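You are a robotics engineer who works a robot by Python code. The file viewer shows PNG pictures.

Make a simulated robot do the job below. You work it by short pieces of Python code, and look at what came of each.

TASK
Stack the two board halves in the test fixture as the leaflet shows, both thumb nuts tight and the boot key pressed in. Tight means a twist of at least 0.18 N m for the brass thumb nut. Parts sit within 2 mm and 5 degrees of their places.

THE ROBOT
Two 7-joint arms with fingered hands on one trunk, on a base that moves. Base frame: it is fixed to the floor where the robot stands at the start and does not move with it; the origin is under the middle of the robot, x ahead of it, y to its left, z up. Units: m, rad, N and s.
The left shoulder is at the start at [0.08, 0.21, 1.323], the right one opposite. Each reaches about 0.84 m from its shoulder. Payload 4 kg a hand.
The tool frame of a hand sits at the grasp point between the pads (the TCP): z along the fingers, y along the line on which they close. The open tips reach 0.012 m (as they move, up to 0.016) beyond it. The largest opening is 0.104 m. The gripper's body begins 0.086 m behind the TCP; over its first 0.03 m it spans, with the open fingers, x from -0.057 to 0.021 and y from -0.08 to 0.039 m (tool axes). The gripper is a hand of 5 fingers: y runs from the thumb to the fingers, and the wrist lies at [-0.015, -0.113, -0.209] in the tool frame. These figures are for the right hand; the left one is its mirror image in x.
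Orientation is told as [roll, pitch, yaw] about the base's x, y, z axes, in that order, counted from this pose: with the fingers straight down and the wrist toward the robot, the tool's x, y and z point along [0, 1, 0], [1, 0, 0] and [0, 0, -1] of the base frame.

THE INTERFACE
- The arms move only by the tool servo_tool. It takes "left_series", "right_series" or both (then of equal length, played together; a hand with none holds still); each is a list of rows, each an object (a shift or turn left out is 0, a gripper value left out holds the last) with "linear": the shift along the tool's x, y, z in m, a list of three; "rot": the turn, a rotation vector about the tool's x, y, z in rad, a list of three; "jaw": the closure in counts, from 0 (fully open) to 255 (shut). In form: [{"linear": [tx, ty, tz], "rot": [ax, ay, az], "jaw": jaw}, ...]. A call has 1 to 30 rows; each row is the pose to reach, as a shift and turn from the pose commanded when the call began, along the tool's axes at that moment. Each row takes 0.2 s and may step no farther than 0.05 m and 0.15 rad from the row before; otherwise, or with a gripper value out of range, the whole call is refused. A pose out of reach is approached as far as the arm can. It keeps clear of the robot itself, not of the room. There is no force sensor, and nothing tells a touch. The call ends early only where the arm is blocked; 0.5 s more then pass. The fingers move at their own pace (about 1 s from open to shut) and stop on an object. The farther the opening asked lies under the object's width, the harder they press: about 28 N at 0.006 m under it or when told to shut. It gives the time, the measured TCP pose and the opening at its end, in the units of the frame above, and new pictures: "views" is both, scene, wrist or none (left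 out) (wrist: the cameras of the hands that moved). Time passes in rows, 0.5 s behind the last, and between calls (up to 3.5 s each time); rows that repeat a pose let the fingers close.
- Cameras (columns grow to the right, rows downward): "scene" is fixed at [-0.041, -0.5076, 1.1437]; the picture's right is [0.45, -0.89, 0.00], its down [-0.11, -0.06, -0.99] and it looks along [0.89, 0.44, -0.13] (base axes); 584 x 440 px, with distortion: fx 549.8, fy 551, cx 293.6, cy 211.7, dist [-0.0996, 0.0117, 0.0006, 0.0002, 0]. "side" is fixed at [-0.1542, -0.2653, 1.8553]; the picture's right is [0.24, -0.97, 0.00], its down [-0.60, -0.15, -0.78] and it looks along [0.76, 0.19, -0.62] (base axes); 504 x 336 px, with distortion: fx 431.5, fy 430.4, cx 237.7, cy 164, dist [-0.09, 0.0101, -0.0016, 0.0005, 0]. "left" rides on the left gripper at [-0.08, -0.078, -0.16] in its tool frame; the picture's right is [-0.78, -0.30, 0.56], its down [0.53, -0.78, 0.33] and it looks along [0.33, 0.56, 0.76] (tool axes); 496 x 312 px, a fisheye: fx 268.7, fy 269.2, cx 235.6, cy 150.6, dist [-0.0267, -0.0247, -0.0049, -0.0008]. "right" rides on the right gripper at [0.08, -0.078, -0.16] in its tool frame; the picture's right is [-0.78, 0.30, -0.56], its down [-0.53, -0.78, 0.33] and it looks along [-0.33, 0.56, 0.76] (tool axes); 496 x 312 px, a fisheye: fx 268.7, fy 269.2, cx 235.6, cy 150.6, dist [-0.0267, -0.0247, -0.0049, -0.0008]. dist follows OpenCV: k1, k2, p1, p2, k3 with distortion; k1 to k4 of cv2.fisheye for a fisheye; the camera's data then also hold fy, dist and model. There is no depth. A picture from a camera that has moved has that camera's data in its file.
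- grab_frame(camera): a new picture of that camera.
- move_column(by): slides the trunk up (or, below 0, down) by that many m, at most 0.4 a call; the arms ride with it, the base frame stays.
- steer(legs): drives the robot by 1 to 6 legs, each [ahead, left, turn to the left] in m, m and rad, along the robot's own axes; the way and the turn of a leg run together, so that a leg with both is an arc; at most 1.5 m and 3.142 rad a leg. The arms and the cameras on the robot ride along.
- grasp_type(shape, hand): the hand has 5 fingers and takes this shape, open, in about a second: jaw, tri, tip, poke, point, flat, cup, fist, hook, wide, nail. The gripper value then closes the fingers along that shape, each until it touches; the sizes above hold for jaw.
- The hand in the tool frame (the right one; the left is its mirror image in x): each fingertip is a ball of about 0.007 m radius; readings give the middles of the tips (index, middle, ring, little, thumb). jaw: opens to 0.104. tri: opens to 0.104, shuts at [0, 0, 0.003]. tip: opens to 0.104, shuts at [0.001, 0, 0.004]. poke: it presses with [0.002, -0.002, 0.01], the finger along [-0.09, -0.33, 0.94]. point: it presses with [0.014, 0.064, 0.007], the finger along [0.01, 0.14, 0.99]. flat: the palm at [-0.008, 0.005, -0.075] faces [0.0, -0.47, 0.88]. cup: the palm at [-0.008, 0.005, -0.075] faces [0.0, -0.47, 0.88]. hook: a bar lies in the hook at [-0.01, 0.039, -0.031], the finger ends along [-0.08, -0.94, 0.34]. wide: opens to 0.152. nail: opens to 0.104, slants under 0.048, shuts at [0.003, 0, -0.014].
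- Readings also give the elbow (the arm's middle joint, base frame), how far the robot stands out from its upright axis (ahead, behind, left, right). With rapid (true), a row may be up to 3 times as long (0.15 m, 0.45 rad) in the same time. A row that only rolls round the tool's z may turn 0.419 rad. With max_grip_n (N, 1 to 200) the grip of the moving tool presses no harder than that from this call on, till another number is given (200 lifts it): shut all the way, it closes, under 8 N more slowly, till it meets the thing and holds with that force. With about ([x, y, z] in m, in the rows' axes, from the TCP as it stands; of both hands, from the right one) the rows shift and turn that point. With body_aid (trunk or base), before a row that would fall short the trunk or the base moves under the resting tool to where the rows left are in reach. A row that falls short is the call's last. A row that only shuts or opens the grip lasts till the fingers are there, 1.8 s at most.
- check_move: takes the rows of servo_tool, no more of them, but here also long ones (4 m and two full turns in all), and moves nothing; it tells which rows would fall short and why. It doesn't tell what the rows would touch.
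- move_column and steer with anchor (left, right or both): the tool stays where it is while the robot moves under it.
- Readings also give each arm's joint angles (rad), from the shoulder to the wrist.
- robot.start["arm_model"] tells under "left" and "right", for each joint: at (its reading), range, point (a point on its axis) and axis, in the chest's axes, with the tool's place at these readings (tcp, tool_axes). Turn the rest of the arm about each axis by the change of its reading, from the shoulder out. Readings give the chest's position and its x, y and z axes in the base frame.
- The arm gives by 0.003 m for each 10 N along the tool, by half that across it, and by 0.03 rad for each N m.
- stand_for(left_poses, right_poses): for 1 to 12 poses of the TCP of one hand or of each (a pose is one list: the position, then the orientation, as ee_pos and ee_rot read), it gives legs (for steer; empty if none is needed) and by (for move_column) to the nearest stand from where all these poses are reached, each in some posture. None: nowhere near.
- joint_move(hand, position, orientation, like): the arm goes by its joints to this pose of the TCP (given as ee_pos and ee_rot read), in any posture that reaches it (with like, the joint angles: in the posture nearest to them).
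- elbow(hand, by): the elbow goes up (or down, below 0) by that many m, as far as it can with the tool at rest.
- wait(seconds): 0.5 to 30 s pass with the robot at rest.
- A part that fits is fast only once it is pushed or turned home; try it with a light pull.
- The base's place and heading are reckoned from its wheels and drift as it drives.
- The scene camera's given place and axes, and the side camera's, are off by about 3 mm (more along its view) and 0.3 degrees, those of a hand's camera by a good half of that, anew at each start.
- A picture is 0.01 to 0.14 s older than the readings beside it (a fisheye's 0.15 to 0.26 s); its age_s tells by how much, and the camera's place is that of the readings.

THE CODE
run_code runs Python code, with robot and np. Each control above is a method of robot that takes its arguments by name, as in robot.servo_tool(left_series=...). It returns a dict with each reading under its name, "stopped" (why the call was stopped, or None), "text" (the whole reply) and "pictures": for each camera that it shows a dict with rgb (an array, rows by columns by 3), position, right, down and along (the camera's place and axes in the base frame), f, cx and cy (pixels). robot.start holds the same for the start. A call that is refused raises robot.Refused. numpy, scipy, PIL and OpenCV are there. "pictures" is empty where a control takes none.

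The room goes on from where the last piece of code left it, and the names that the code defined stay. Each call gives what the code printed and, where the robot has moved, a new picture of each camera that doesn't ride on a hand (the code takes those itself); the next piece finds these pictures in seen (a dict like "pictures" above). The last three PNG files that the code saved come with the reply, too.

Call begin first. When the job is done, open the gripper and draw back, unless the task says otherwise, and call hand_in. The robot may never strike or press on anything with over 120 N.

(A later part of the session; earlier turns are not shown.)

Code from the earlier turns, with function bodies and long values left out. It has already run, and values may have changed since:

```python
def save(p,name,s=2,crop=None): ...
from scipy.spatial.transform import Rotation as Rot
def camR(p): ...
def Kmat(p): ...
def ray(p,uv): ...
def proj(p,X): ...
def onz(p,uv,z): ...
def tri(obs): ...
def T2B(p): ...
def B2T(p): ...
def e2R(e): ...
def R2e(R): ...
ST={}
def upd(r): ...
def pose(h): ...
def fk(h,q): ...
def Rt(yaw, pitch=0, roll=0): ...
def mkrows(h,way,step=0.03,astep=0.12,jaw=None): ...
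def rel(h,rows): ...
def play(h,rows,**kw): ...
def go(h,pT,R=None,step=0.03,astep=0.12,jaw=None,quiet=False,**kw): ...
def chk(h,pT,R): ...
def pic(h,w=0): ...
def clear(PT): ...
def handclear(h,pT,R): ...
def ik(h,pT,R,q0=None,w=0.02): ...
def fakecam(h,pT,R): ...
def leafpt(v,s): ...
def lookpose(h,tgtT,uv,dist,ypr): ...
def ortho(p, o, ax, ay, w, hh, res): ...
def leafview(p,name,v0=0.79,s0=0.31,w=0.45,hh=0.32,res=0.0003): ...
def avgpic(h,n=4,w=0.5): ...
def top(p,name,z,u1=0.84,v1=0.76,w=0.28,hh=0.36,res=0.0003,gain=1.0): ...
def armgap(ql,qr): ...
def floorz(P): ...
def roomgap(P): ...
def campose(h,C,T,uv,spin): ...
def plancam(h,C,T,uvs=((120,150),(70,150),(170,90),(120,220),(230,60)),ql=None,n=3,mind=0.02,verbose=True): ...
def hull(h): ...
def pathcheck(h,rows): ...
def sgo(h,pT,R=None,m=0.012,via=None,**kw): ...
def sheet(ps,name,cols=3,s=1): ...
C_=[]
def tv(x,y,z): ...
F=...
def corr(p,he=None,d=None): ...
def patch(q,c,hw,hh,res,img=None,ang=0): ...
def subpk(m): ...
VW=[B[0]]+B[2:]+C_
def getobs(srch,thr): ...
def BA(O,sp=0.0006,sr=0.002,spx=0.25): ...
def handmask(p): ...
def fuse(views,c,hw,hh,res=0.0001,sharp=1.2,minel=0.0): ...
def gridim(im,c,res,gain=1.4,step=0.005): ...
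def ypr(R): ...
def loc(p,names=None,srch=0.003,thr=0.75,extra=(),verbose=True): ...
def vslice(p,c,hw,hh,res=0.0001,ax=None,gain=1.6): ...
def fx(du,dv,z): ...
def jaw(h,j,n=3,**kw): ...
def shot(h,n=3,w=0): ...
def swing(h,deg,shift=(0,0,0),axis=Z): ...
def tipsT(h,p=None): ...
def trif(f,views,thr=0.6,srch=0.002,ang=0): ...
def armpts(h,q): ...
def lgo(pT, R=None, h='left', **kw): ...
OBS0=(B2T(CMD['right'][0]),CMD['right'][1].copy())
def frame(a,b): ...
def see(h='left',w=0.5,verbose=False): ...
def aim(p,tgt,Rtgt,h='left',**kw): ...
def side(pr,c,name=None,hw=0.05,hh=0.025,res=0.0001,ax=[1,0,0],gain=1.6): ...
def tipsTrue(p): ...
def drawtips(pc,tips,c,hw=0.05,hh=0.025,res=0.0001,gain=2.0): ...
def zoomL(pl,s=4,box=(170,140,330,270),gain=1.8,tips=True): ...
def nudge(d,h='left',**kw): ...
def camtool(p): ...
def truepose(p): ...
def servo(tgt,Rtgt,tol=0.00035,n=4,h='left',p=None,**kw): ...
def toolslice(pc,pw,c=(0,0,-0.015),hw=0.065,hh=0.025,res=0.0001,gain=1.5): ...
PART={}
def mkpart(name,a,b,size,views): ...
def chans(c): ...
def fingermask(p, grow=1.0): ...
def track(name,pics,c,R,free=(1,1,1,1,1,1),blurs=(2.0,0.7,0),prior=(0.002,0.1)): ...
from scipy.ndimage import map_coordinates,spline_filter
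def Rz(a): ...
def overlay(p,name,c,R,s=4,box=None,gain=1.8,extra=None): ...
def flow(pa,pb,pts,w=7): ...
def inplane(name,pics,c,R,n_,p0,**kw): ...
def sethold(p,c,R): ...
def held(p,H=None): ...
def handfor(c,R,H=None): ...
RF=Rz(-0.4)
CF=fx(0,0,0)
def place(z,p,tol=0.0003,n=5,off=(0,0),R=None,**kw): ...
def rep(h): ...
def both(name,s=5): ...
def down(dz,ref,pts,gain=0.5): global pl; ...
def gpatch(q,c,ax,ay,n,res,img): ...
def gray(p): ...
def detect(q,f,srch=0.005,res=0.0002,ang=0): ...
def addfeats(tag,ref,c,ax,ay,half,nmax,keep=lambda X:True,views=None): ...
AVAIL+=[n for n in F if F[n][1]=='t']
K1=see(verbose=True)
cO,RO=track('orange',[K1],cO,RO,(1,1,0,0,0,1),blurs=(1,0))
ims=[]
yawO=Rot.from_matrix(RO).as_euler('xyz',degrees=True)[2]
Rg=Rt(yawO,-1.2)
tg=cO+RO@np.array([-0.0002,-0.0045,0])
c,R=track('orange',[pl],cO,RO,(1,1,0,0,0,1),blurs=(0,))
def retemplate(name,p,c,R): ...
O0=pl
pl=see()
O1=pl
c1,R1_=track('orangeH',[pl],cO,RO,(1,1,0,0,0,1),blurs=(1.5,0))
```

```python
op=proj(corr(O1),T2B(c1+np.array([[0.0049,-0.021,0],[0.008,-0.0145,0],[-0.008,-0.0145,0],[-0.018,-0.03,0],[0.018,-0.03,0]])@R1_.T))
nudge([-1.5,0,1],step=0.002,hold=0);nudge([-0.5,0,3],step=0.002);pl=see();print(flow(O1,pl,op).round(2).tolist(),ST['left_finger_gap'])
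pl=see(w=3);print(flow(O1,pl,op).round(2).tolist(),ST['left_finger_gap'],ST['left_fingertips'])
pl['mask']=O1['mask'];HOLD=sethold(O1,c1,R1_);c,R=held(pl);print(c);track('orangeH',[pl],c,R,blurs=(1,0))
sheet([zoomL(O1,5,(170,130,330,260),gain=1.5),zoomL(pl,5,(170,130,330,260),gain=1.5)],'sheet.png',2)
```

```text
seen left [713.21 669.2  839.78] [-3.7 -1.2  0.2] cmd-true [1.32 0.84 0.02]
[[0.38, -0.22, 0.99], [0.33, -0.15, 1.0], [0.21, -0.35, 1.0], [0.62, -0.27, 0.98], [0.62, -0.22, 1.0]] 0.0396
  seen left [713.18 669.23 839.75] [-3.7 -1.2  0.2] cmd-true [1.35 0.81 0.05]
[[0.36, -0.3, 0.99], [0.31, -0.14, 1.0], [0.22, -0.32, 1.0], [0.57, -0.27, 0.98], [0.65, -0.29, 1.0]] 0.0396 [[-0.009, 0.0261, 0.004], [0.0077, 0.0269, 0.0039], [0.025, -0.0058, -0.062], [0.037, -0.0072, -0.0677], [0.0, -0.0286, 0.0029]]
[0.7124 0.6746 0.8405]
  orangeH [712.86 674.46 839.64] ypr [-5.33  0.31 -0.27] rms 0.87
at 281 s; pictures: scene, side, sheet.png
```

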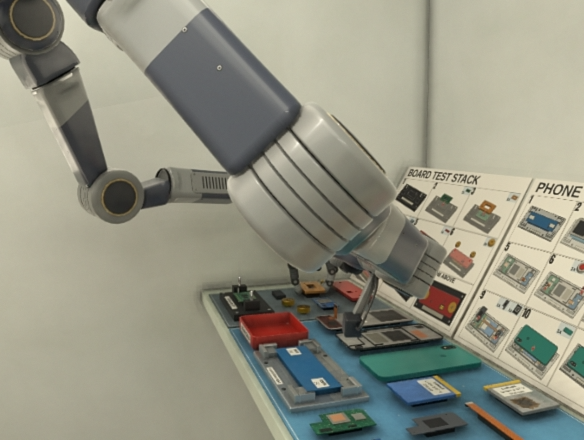

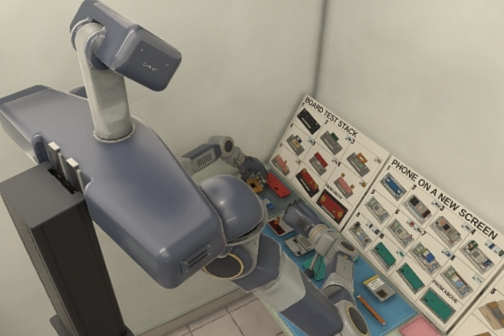

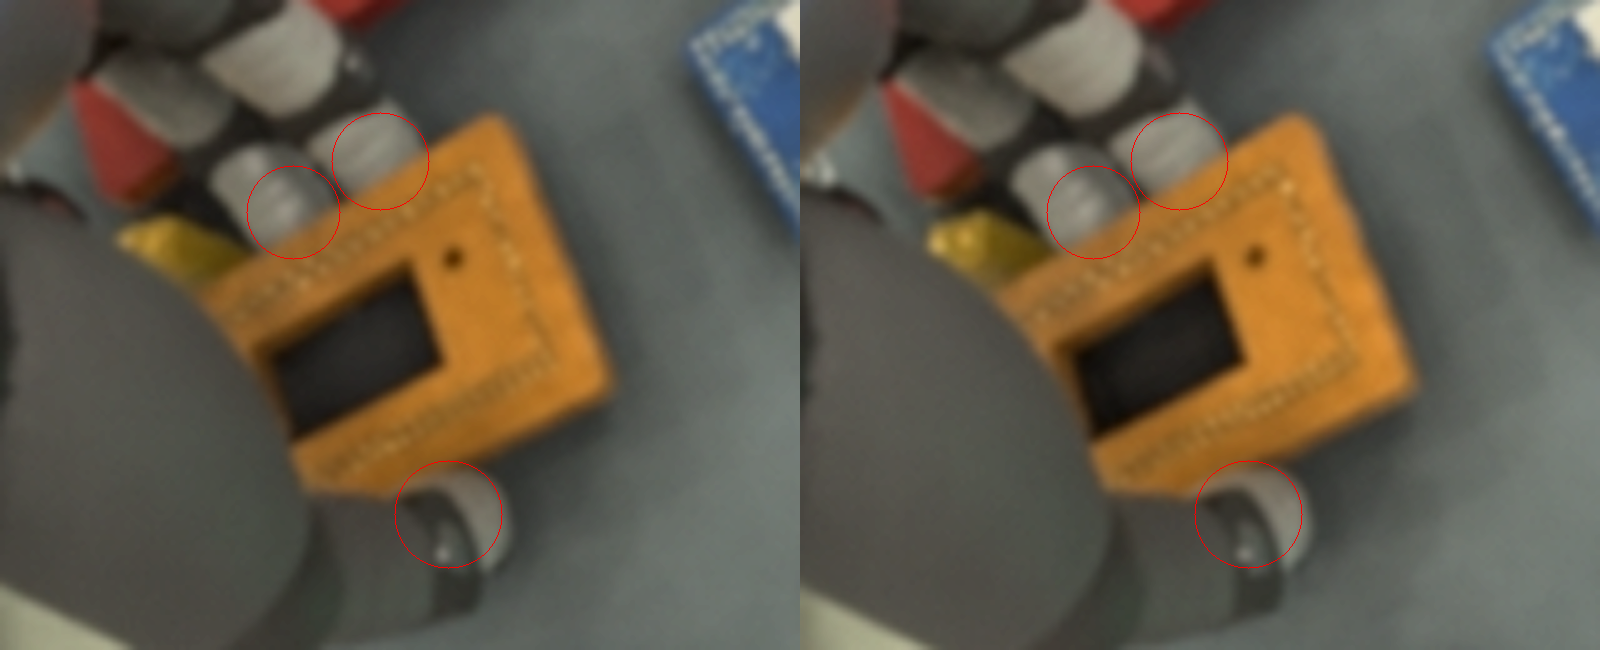

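```python
c,R=track('orangeH',[pl],c,R,blurs=(0,));HOLD=sethold(pl,c,R);O2=pl
nudge([-5,0,15],step=0.005,hold=0);nudge([0,0,40],step=0.01,hold=0)
tg,Rg=handfor(CF+[0,0,0.895],RF);lgo(tg+[0.0012,0.001,0],Rg,step=0.012)
pl=see();pl=place(0.872,pl,tol=0.0006,n=2)
sgo('right',OBS0[0],OBS0[1],via=[(OBS0[0]+[0.04,-0.10,0.01],OBS0[1])],m=-0.005)
pl=see();print(flow(O2,pl,op).round(2).tolist(),ST['left_finger_gap'])
pl['mask']=O1['mask'];c,R=held(pl);print(c);track('orangeH',[pl],c,R,blurs=(0,));pr=both('orange')
```

```text
orangeH [712.83 674.44 839.69] ypr [-5.32  0.33 -0.28] rms 0.87
  seen left [558.04 615.62 896.32] [ 1.3 -1.5  0.4] cmd-true [ 1.5   1.11 -1.27]
  seen left [558.72 615.98 871.39] [ 1.3 -1.5  0.4] cmd-true [ 1.14  0.86 -0.62]
  => part err mm [  0.37   0.25 871.34] ang [-0.08  0.06  0.07]
  seen left [558.73 616.39 871.2 ] [ 1.3 -1.5  0.3] cmd-true [ 1.13  0.45 -0.43]
[[-0.12, 0.05, 0.99], [0.24, 0.52, 0.99], [-0.04, -0.05, 1.0], [0.36, 0.8, 0.95], [-0.05, 0.15, 0.99]] 0.0396
[0.5579 0.6216 0.8711]
  orangeH [557.11 621.05 872.14] ypr [-0.38  1.08 -0.69] rms 1.79
  seen right [626.17 534.82 948.65] [134.7 -25.  -65.8] cmd-true [ 1.42 -0.04 -0.35]
at 292 s; pictures: scene, side, sheet.png
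```

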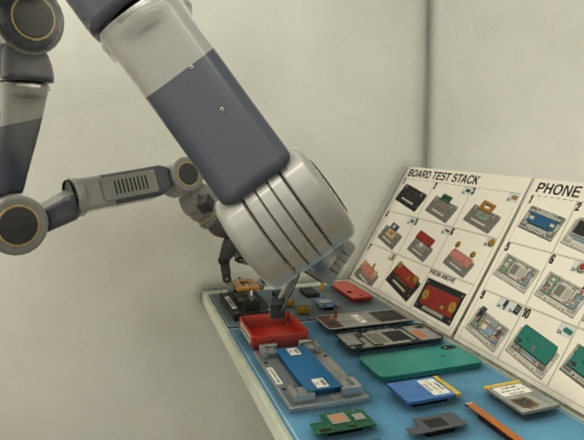

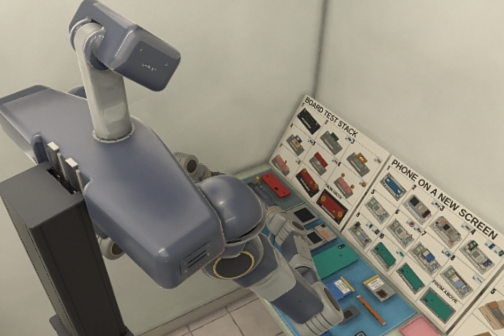

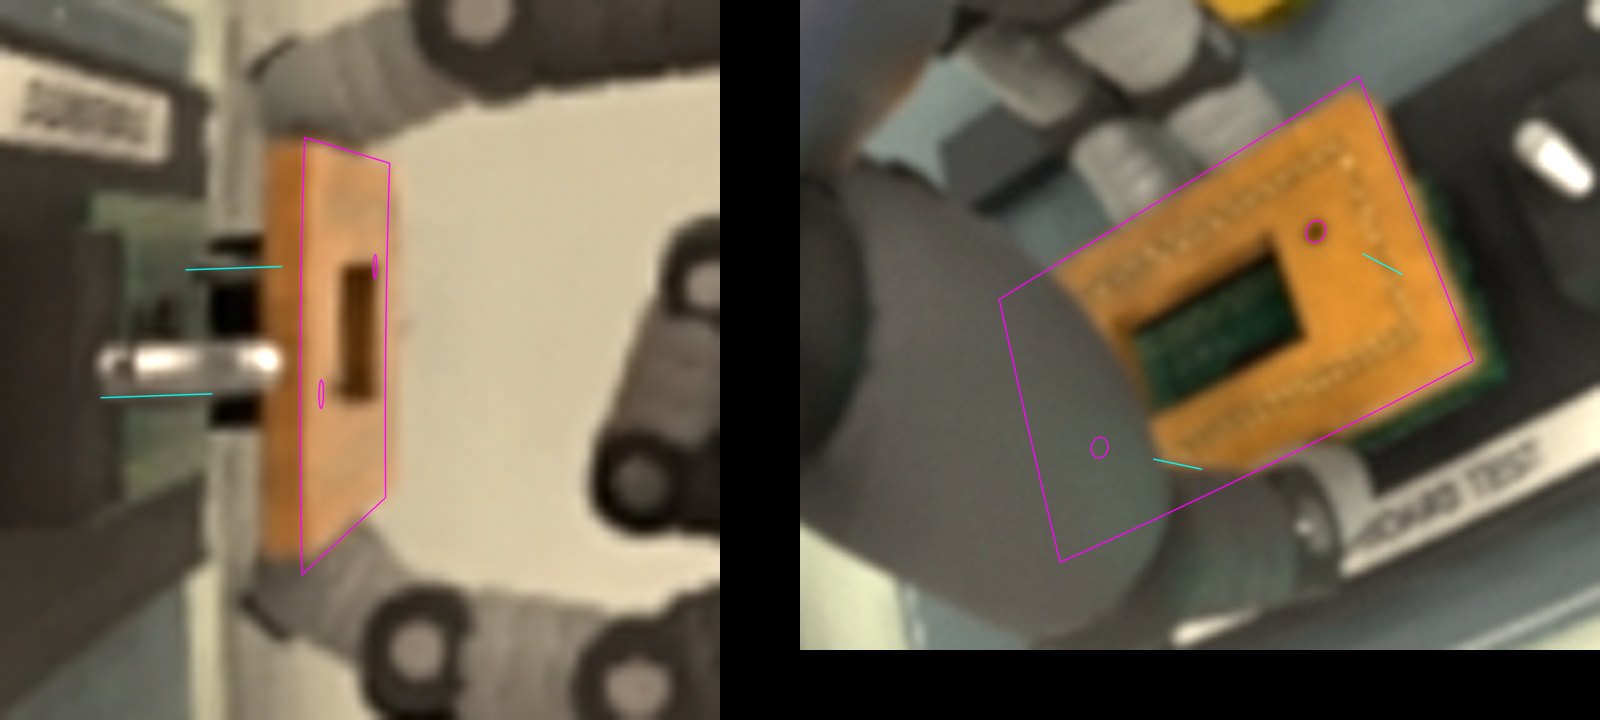

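```python
def refit(name,pl,pref,z,roll=0,pitch=0,mask=None):
    # plane (centre height, tilt) from the side view, in-plane pose from the reference picture of the hand's own camera
    global HOLD
    c,R=held(pl);yaw=Rot.from_matrix(R).as_euler('xyz',degrees=True)[2]
    R=Rot.from_euler('xyz',[roll,pitch,yaw],degrees=True).as_matrix();cc=B2T(corr(pl)['position']);c=cc+(c-cc)*(z-cc[2])/(c[2]-cc[2])
    HOLD=sethold(pl,c,R);c,R=held(pref)
    if mask is not None: pref['mask']=mask
    c,R=inplane(name,[pref],c,R,R[:,2].copy(),c.copy());HOLD=sethold(pref,c,R);c,R=held(pl)
    print('now',(c-CF)*1000,Rot.from_matrix(R).as_euler('xyz',degrees=True))
refit('orangeH',pl,O2,0.8722,0.7,0,O1['mask'])
c,R=held(pl)
sheet([overlay(pr,'orange',c,R,s=8,box=[90,55,180,145],gain=1.4),overlay(pl,'orange',c,R,s=5,gain=1.4)],'sheet.png',2)
```

```text
orangeH [712.37 674.23 840.75] ypr [-5.2   0.3   0.53] rms 0.95
  orangeH [712.37 674.23 840.75] ypr [-5.2   0.3   0.53] rms 0.95
now [ -0.071    0.4048 872.2038] [ 0.7    -0.0015 -0.1959]
at 292 s; pictures: sheet.png
```

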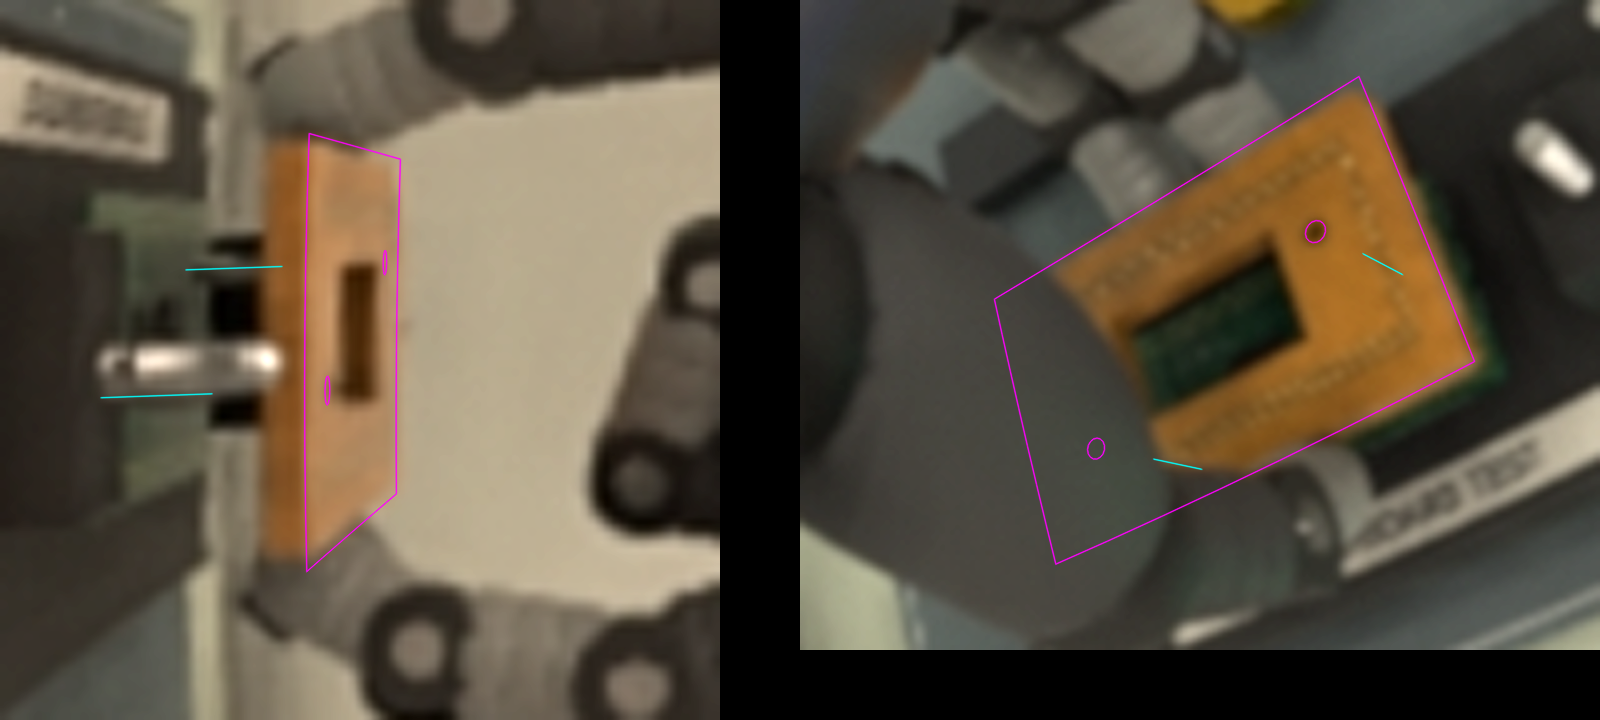

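```python
pl=place(0.8662,pl);H1=pl;opx=op[[0,3,4]]
ims=[]
for k in range(4):
    m=down(2,H1,opx,0.3);ims.append(zoomL(pl,3,tips=False,gain=1.4))
    if m>0.8: break
pr=both('orange');sheet(ims,'seq.png',3)
```

```text
seen left [559.09 615.68 865.9 ] [ 1.4 -1.3 -0.1] cmd-true [ 0.82  0.74 -1.08]
  => part err mm [  0.29  -0.3  866.88] ang [0.31 0.23 0.25]
  seen left [558.31 615.55 863.77] [ 1.  -1.5 -0.2] cmd-true [ 1.51  0.96 -0.95]
  part [ -0.46  -0.42 864.73] [ 0.19  0.01 -0.12] flow [[-0.03, 0.05, 1.0], [-0.08, -0.13, 0.99], [-0.08, 0.02, 1.0]] gap 0.0396
  seen left [558.42 616.34 861.77] [ 1.  -1.5 -0.3] cmd-true [ 1.54  0.3  -0.94]
  part [ -0.35   0.37 862.72] [ 0.11  0.05 -0.12] flow [[-0.02, 0.0, 1.0], [-0.16, -0.11, 0.99], [-0.11, -0.02, 0.99]] gap 0.0396
  seen left [558.66 616.29 859.92] [ 1.  -1.5 -0.2] cmd-true [ 1.41  0.24 -1.1 ]
  part [ -0.12   0.31 860.88] [ 0.14  0.04 -0.09] flow [[-0.1, -0.15, 1.0], [-0.34, -0.34, 0.98], [-0.22, -0.13, 0.99]] gap 0.0396
  seen left [558.72 615.5  857.15] [ 1.  -1.5 -0.2] cmd-true [ 1.38  0.93 -0.32]
  part [ -0.06  -0.47 858.1 ] [ 0.14 -0.02 -0.09] flow [[-0.43, -0.13, 0.99], [-0.67, -0.39, 0.96], [-0.8, -0.3, 0.96]] gap 0.0396
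  seen right [625.72 534.79 949.  ] [134.6 -25.  -65.8] cmd-true [ 1.87 -0.01 -0.7 ]
at 300 s; pictures: scene, side, sheet.png, seq.png
```

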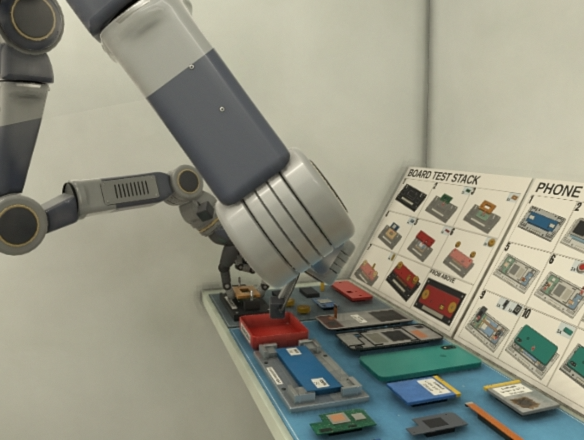

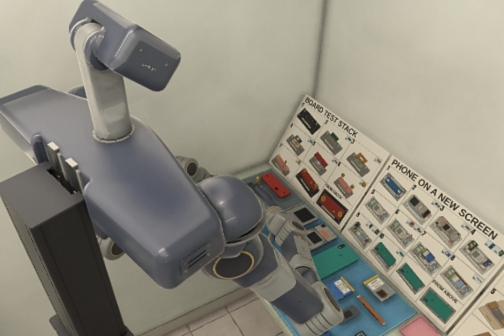

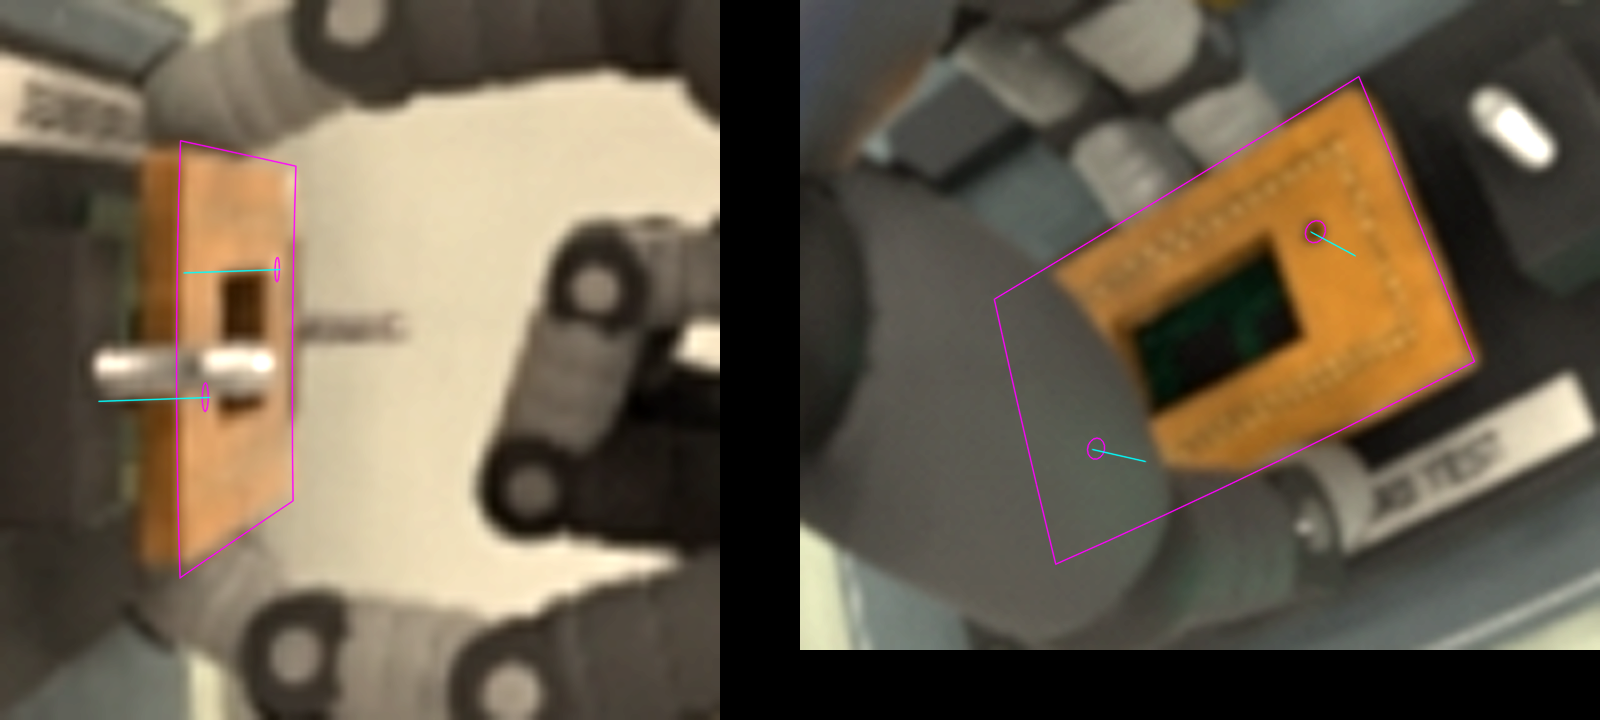

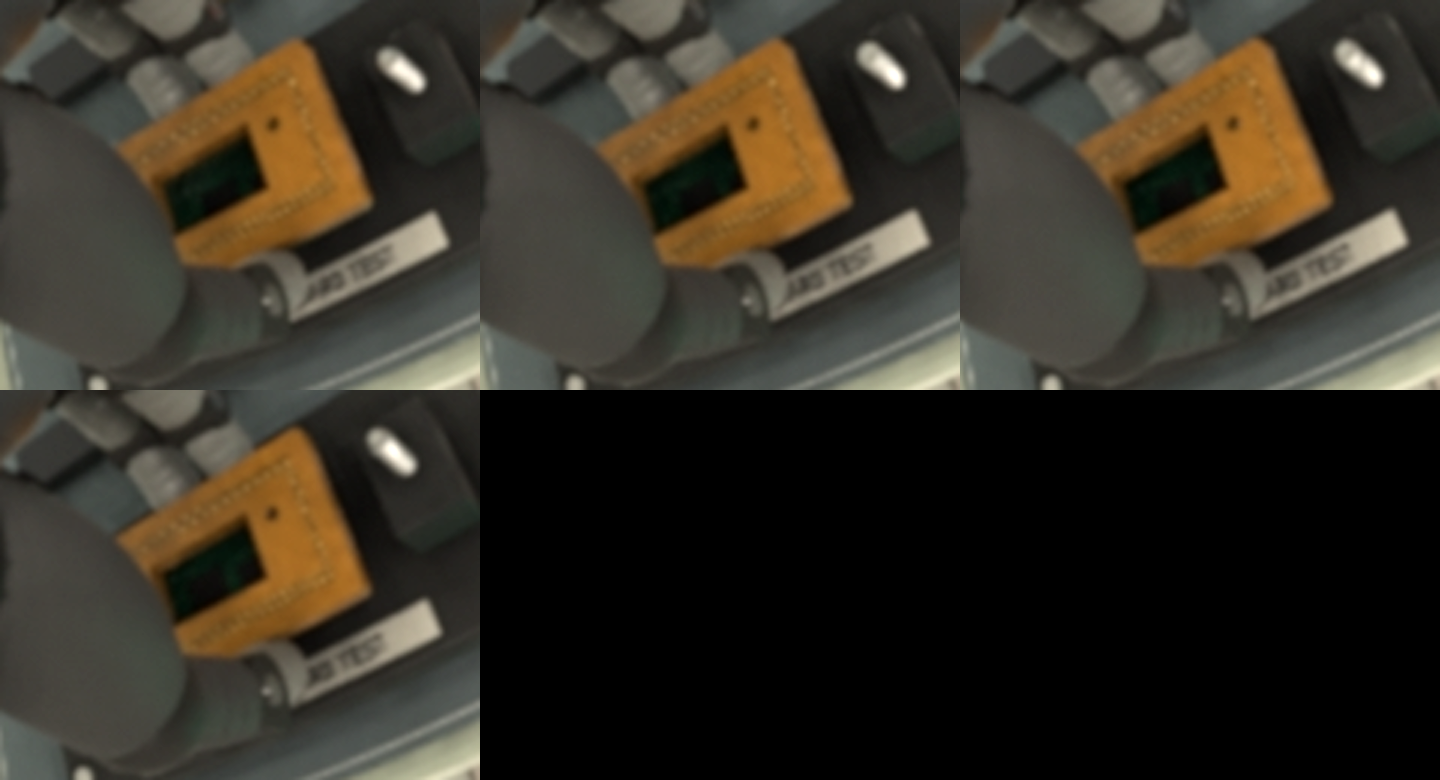

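```python
ims=[]
for k in range(5):
    z=held(pl)[0][2]
    if z<0.8517: break
    m=down(min(2.0,(z-0.8510)*1000),H1,opx,0.4);ims.append(zoomL(pl,3,tips=False,gain=1.4))
    if m>1.6: break
pr=both('orange');sheet(ims,'seq.png',3)
```

```text
seen left [558.66 615.78 855.82] [ 1.  -1.5 -0.2] cmd-true [ 1.47  0.84 -0.99]
  part [ -0.12  -0.19 856.77] [ 0.14  0.04 -0.13] flow [[-0.05, -0.04, 0.95], [-0.41, -0.24, 0.97], [-0.19, -0.43, 0.94]] gap 0.0396
  seen left [558.61 615.77 853.85] [ 1.  -1.5 -0.2] cmd-true [ 1.56  0.92 -1.03]
  part [ -0.16  -0.2  854.8 ] [ 0.13  0.04 -0.1 ] flow [[-0.41, -0.52, 0.98], [-0.59, -0.35, 0.96], [-0.19, -0.72, 0.92]] gap 0.0396
  seen left [558.53 616.4  851.76] [ 1.  -1.5 -0.3] cmd-true [ 1.71  0.37 -0.93]
  part [ -0.25   0.43 852.71] [ 0.11  0.01 -0.1 ] flow [[-0.38, -0.55, 0.94], [-0.61, -0.45, 0.95], [-0.2, -0.76, 0.9]] gap 0.0396
  seen left [558.6  616.28 850.35] [ 1.  -1.5 -0.3] cmd-true [ 1.73  0.32 -1.23]
  part [ -0.17   0.31 851.3 ] [ 0.11  0.03 -0.09] flow [[-0.33, -0.23, 0.95], [-0.7, -0.45, 0.94], [-0.54, -0.76, 0.9]] gap 0.0396
  seen right [625.71 534.64 949.  ] [134.6 -25.  -65.8] cmd-true [ 1.88  0.14 -0.7 ]
at 305 s; pictures: scene, side, sheet.png, seq.png
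```

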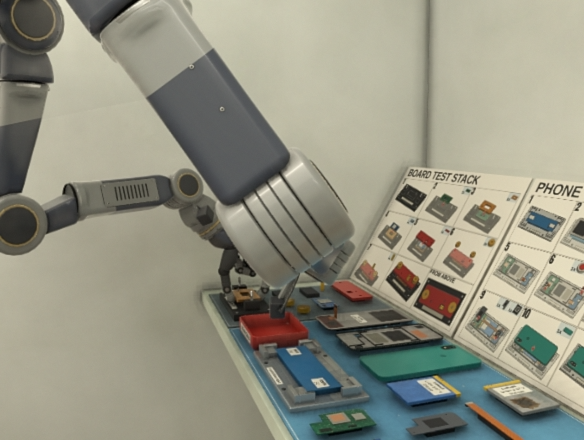

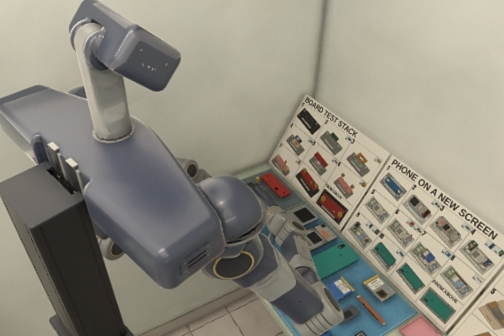

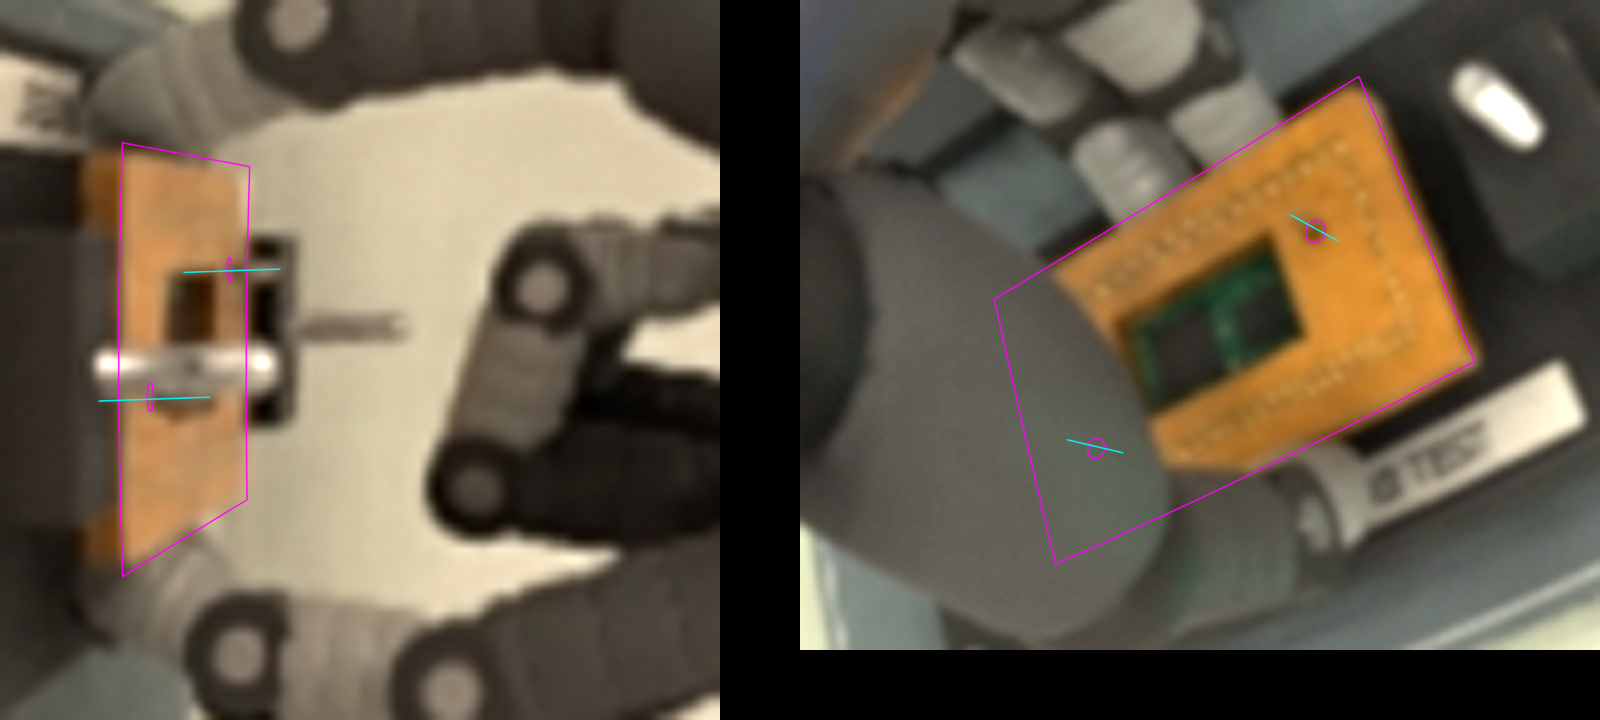

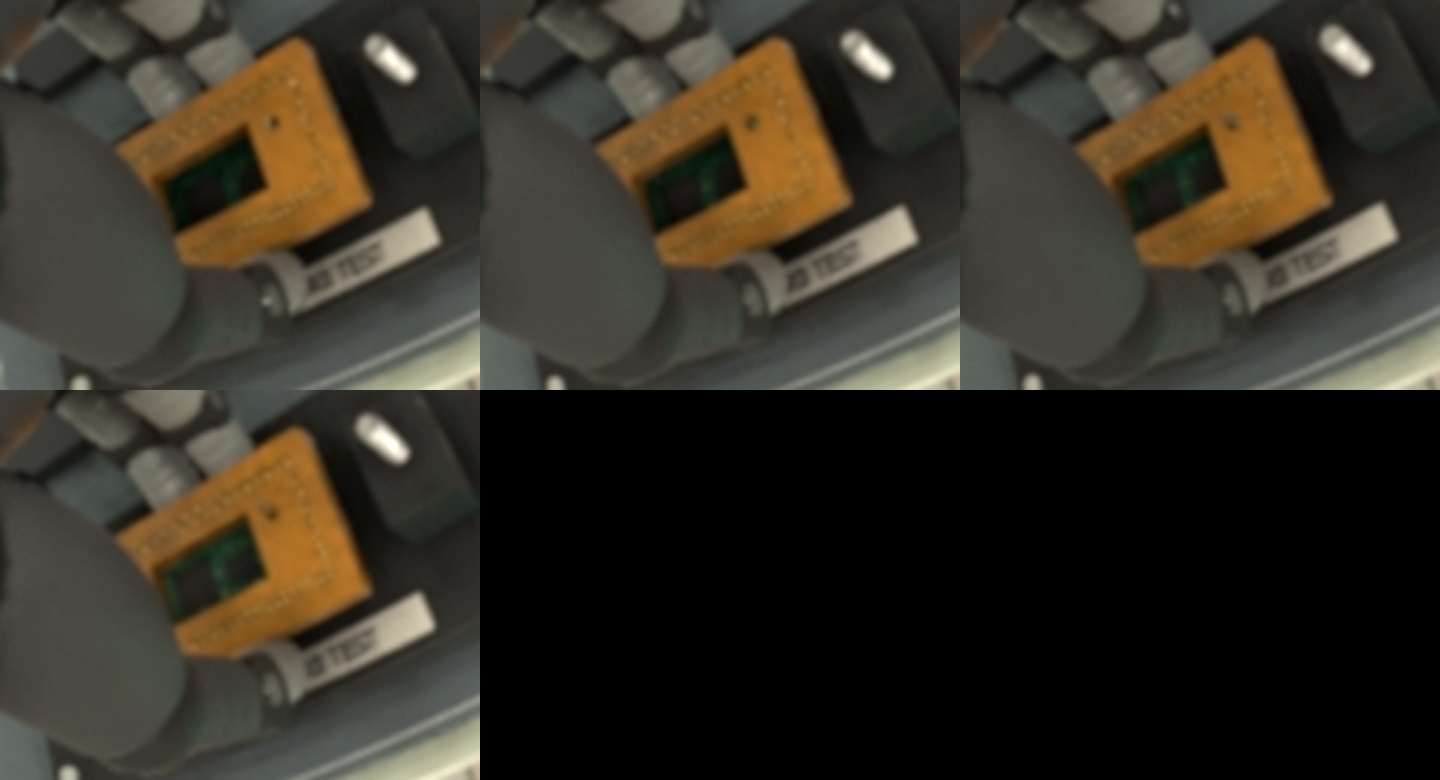

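```python
nudge([0,0,-0.4]);jaw('left',115,n=3)
nudge([0,0,55],step=0.008)
pl=see();pr=see('right',0)
cS,RS=track('orange',[pl],CF+[0,0,0.851],RF,(1,1,0,0,0,1),blurs=(1,0))
track('orange',[pl],CF+[0,0,0.851],RF,(0,0,1,0,0,0),blurs=(0,))
sheet([overlay(pr,'orange',cS,RS,s=8,box=[90,55,180,145],gain=1.6),overlay(pl,'orange',cS,RS,s=5,gain=1.4)],'sheet.png',2);save(pl,'left.png',2)
```

```text
left jaw 115 gap 0.0564 [[-0.0077, 0.035, 0.0038], [0.0092, 0.0351, 0.0037], [0.0247, -0.0073, -0.057], [0.0359, -0.0075, -0.0631], [-0.0001, -0.0364, 0.0038]]
  seen left [558.57 615.79 902.97] [ 1.  -1.5 -0.3] cmd-true [1.76 0.82 0.75]
  seen right [625.72 534.72 949.03] [134.6 -25.  -65.7] cmd-true [ 1.87  0.05 -0.73]
  orange [558.03 621.21 851.  ] ypr [-0.42  0.    0.  ] rms 1.49
  orange [557.55 620.9  852.16] ypr [-0.4  0.   0. ] rms 1.51
at 311 s; pictures: scene, side, sheet.png, left.png
```

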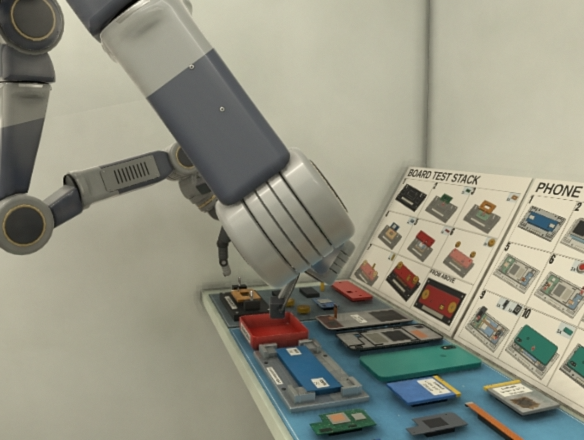

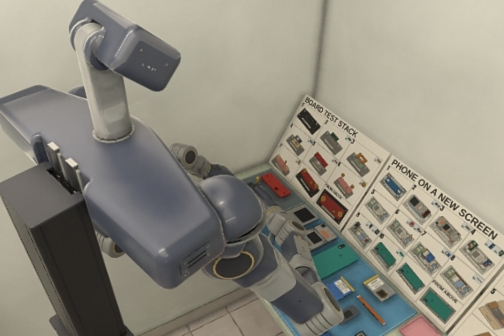

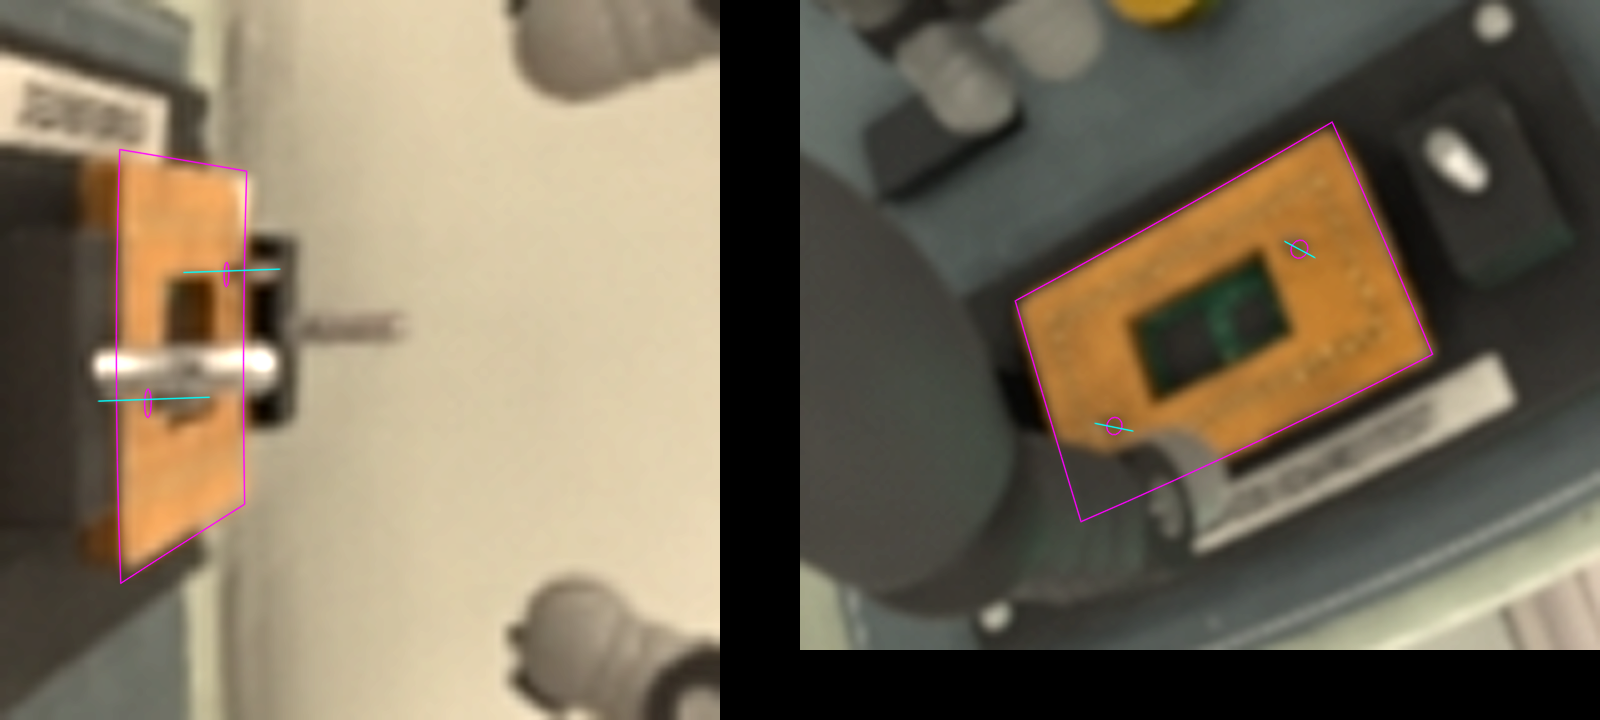

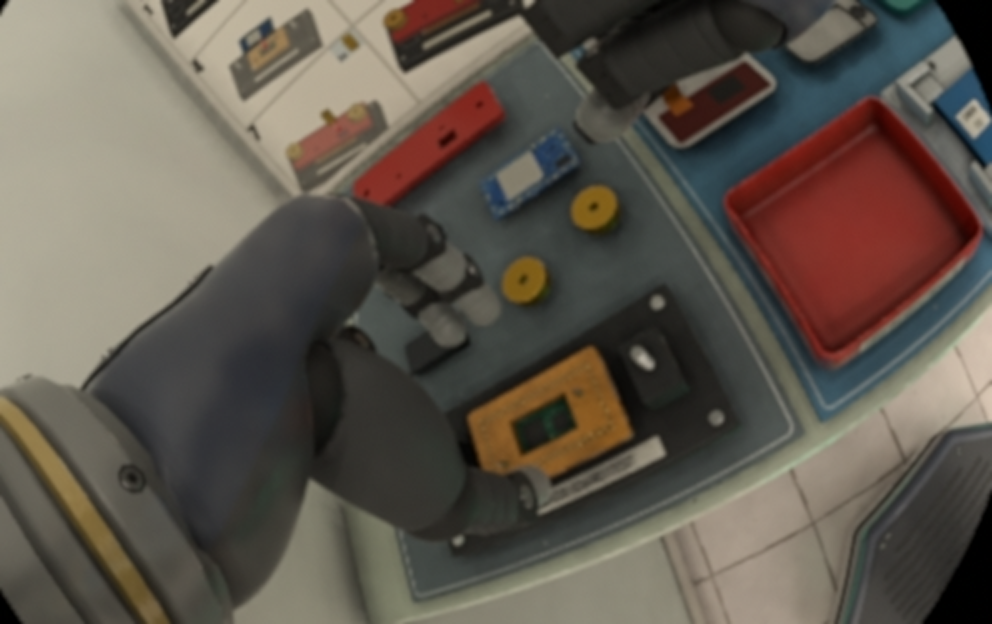

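```python
sgo('right',OBS0[0]+[0.04,-0.20,0.015],OBS0[1],m=-0.005)
upd(robot.grasp_type(shape='nail',hand='left'));jaw('left',162)
for n in('bs','bh1','bh2'): AVAIL.remove(n)
cB,RB=PART['blue']['c'].copy(),PART['blue']['R'].copy();cB[2]=0.8333
lgo([0.709,0.585,0.89],Rt(-0.5,-0.8,3.0));pl=see(verbose=True)
cB,RB=track('blue',[pl],cB,RB,(1,1,0,0,0,1),blurs=(1,0))
Rg=Rt(-0.5,-0.8,3.0)
tg=cB+[0.0004,0.0032,0];tg[2]=0.836
pl=servo(tg,Rg,p=pl,tol=0.0007,n=2,step=0.008);print(tipsTrue(pl)[[0,4]],ST['left_finger_gap'])
tg[2]=0.8234
pl=servo(tg,truepose(pl)[1],p=pl,tol=0.0005,n=3,step=0.003);print(tipsTrue(pl)[[0,4]])
c,R=track('blue',[pl],cB,RB,(1,1,0,0,0,1),blurs=(0,));B0=pl
sheet([overlay(pl,'blue',c,R,s=5,gain=1.5),zoomL(pl,5,(170,130,330,260),gain=1.5)],'sheet.png',2)
```

```text
left jaw 162 gap 0.038 [[-0.0016, 0.026, -0.013], [0.0088, -0.0038, -0.0469], [0.0252, -0.0064, -0.0555], [0.0364, -0.0078, -0.0602], [-0.0025, -0.027, -0.0138]]
loc left [-0.07 -0.29  0.99] [ 0.02 -0.02 -0.04] {'nA': 0.11, 'nB': 0.72, 'ch2': 0.18, 'lf1': 0.23, 'lf2': 0.08, 'lf3': 0.13, 'lf4': 0.05, 'lf5': 0.03, 'lf6': 0.05, 'lf9': 0.13, 'lf10': 0.17, 'lf11': 0.2, 'ph0': 0.12, 'ph1': 0.32, 'ph2': 0.11, 'ph3': 0.18, 'ph4': 0.2, 'ph5': 0.19}
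  seen left [708.45 584.35 890.36] [-0.3 -0.7  2.8] cmd-true [ 0.55  0.65 -0.36]
  blue [707.79 580.36 833.3 ] ypr [-0.16  0.    0.  ] rms 0.69
  seen left [707.67 583.66 836.28] [-0.9 -0.7  3.4] cmd-true [ 1.07  0.55 -0.64]
  seen left [707.79 583.59 835.74] [-0.3 -1.   2.8] cmd-true [ 1.48  0.52 -0.38]
[[0.7336 0.5812 0.8491]
 [0.6805 0.5806 0.849 ]] 0.038
  seen left [708.19 583.35 823.22] [-0.3 -1.   2.8] cmd-true [ 1.48  0.73 -0.2 ]
[[0.7339 0.581  0.8366]
 [0.6809 0.5803 0.8364]]
  blue [707.54 580.55 833.3 ] ypr [0.03 0.   0.  ] rms 1.58
at 324 s; pictures: scene, side, sheet.png
```

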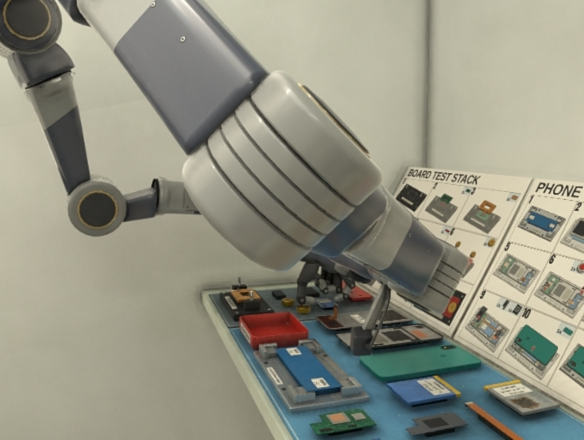

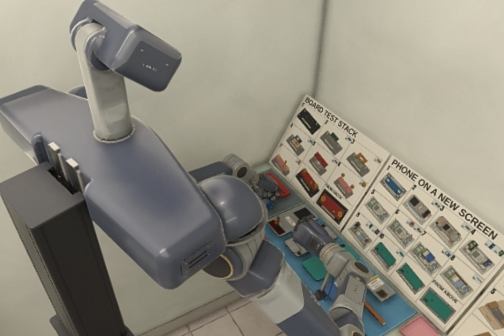

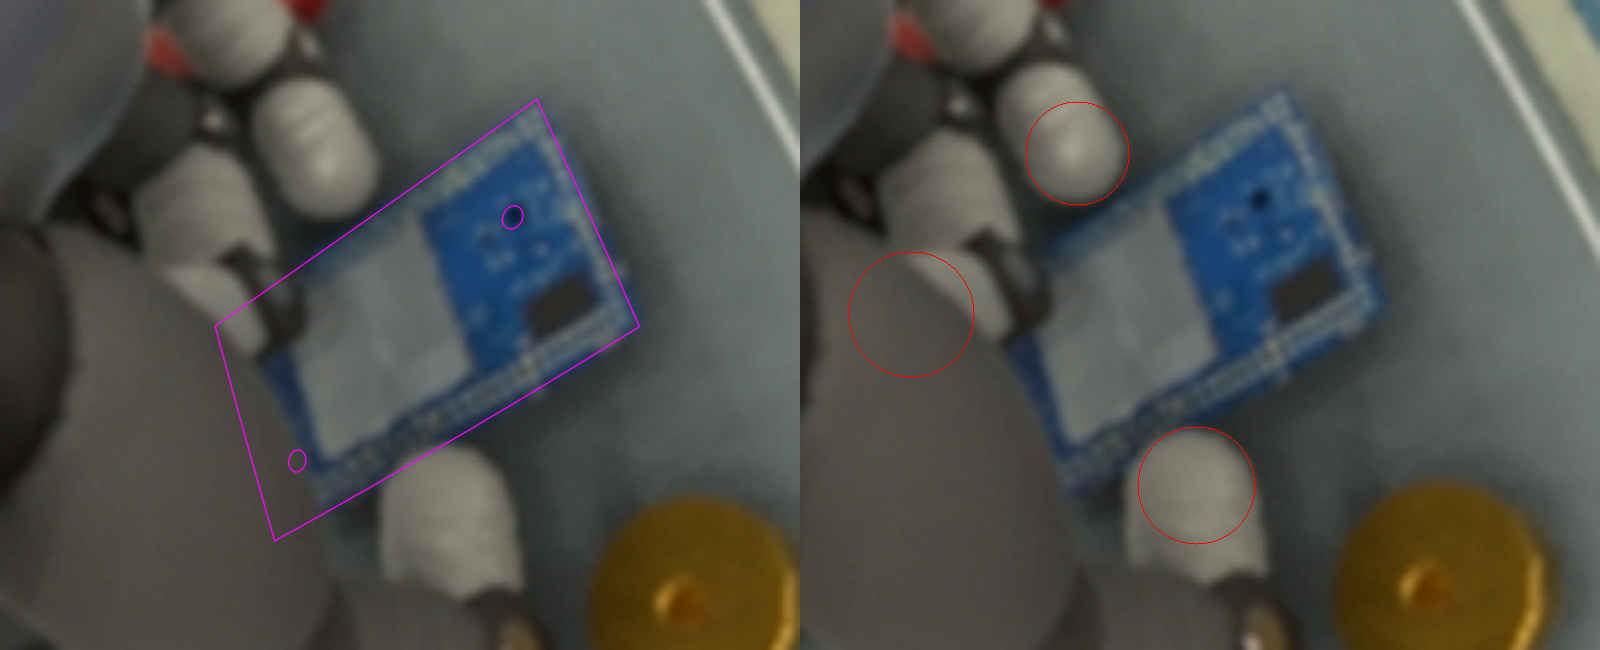

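```python
cB=np.array([0.70772,0.58015,0.8333]);RB=Rz(-0.12)
retemplate('blue',B0,cB,RB)
jaw('left',255,n=1,max_grip_n=4)
pl=see();B1=pl;print(ST['left_finger_gap'])
MB=fingermask(pl,1.2)*fingermask(B0,1.2);pl['mask']=MB
c1,R1_=track('blueH',[pl],cB,RB,(1,1,0,0,0,1),blurs=(1.5,0))
bp=proj(corr(B1),T2B(c1+np.array([[0.0049,-0.018,0],[-0.009,-0.022,0],[-0.011,-0.008,0],[0.012,-0.008,0],[-0.012,0.017,0]])@R1_.T))
nudge([0,0,4],step=0.002);pl=see();print(flow(B1,pl,bp).round(2).tolist(),ST['left_finger_gap'])
pl=see(w=2);print(flow(B1,pl,bp).round(2).tolist(),ST['left_finger_gap']);B2=pl
HOLD=sethold(B1,c1,R1_);c,R=held(pl);pl['mask']=MB;print(c);track('blueH',[pl],c,R,blurs=(1,0))
sheet([zoomL(B1,5,(170,130,330,260),gain=1.5),zoomL(pl,5,(170,130,330,260),gain=1.5)],'sheet.png',2)
```

```text
left jaw 255 gap 0.0302 [[-0.0025, 0.0223, -0.0138], [0.0099, -0.0039, -0.0521], [0.0253, -0.0072, -0.0597], [0.036, -0.0072, -0.0659], [-0.0028, -0.0226, -0.0143]]
  seen left [708.01 583.35 823.68] [-0.4 -1.   2.7] cmd-true [ 1.66  0.73 -0.66]
0.0297
  blueH [707.51 580.16 833.3 ] ypr [-0.26  0.    0.  ] rms 0.93
  seen left [708.05 583.39 826.69] [-0.3 -1.   2.8] cmd-true [1.62 0.7  0.33]
[[0.1, 0.07, 0.99], [0.13, -0.05, 1.0], [-0.04, 0.02, 0.98], [-0.07, 0.1, 1.0], [-0.0, -0.21, 0.98]] 0.0297
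  seen left [708.33 583.51 827.27] [-0.3 -1.   2.8] cmd-true [ 1.33  0.57 -0.25]
[[0.12, 0.09, 0.98], [0.13, -0.03, 1.0], [0.12, 0.08, 0.97], [-0.06, 0.07, 1.0], [-0.04, -0.24, 0.97]] 0.0297
[0.7078 0.5803 0.8369]
  blueH [707.61 580.05 837.28] ypr [-0.33 -0.99  0.02] rms 0.95
at 329 s; pictures: scene, side, sheet.png
```

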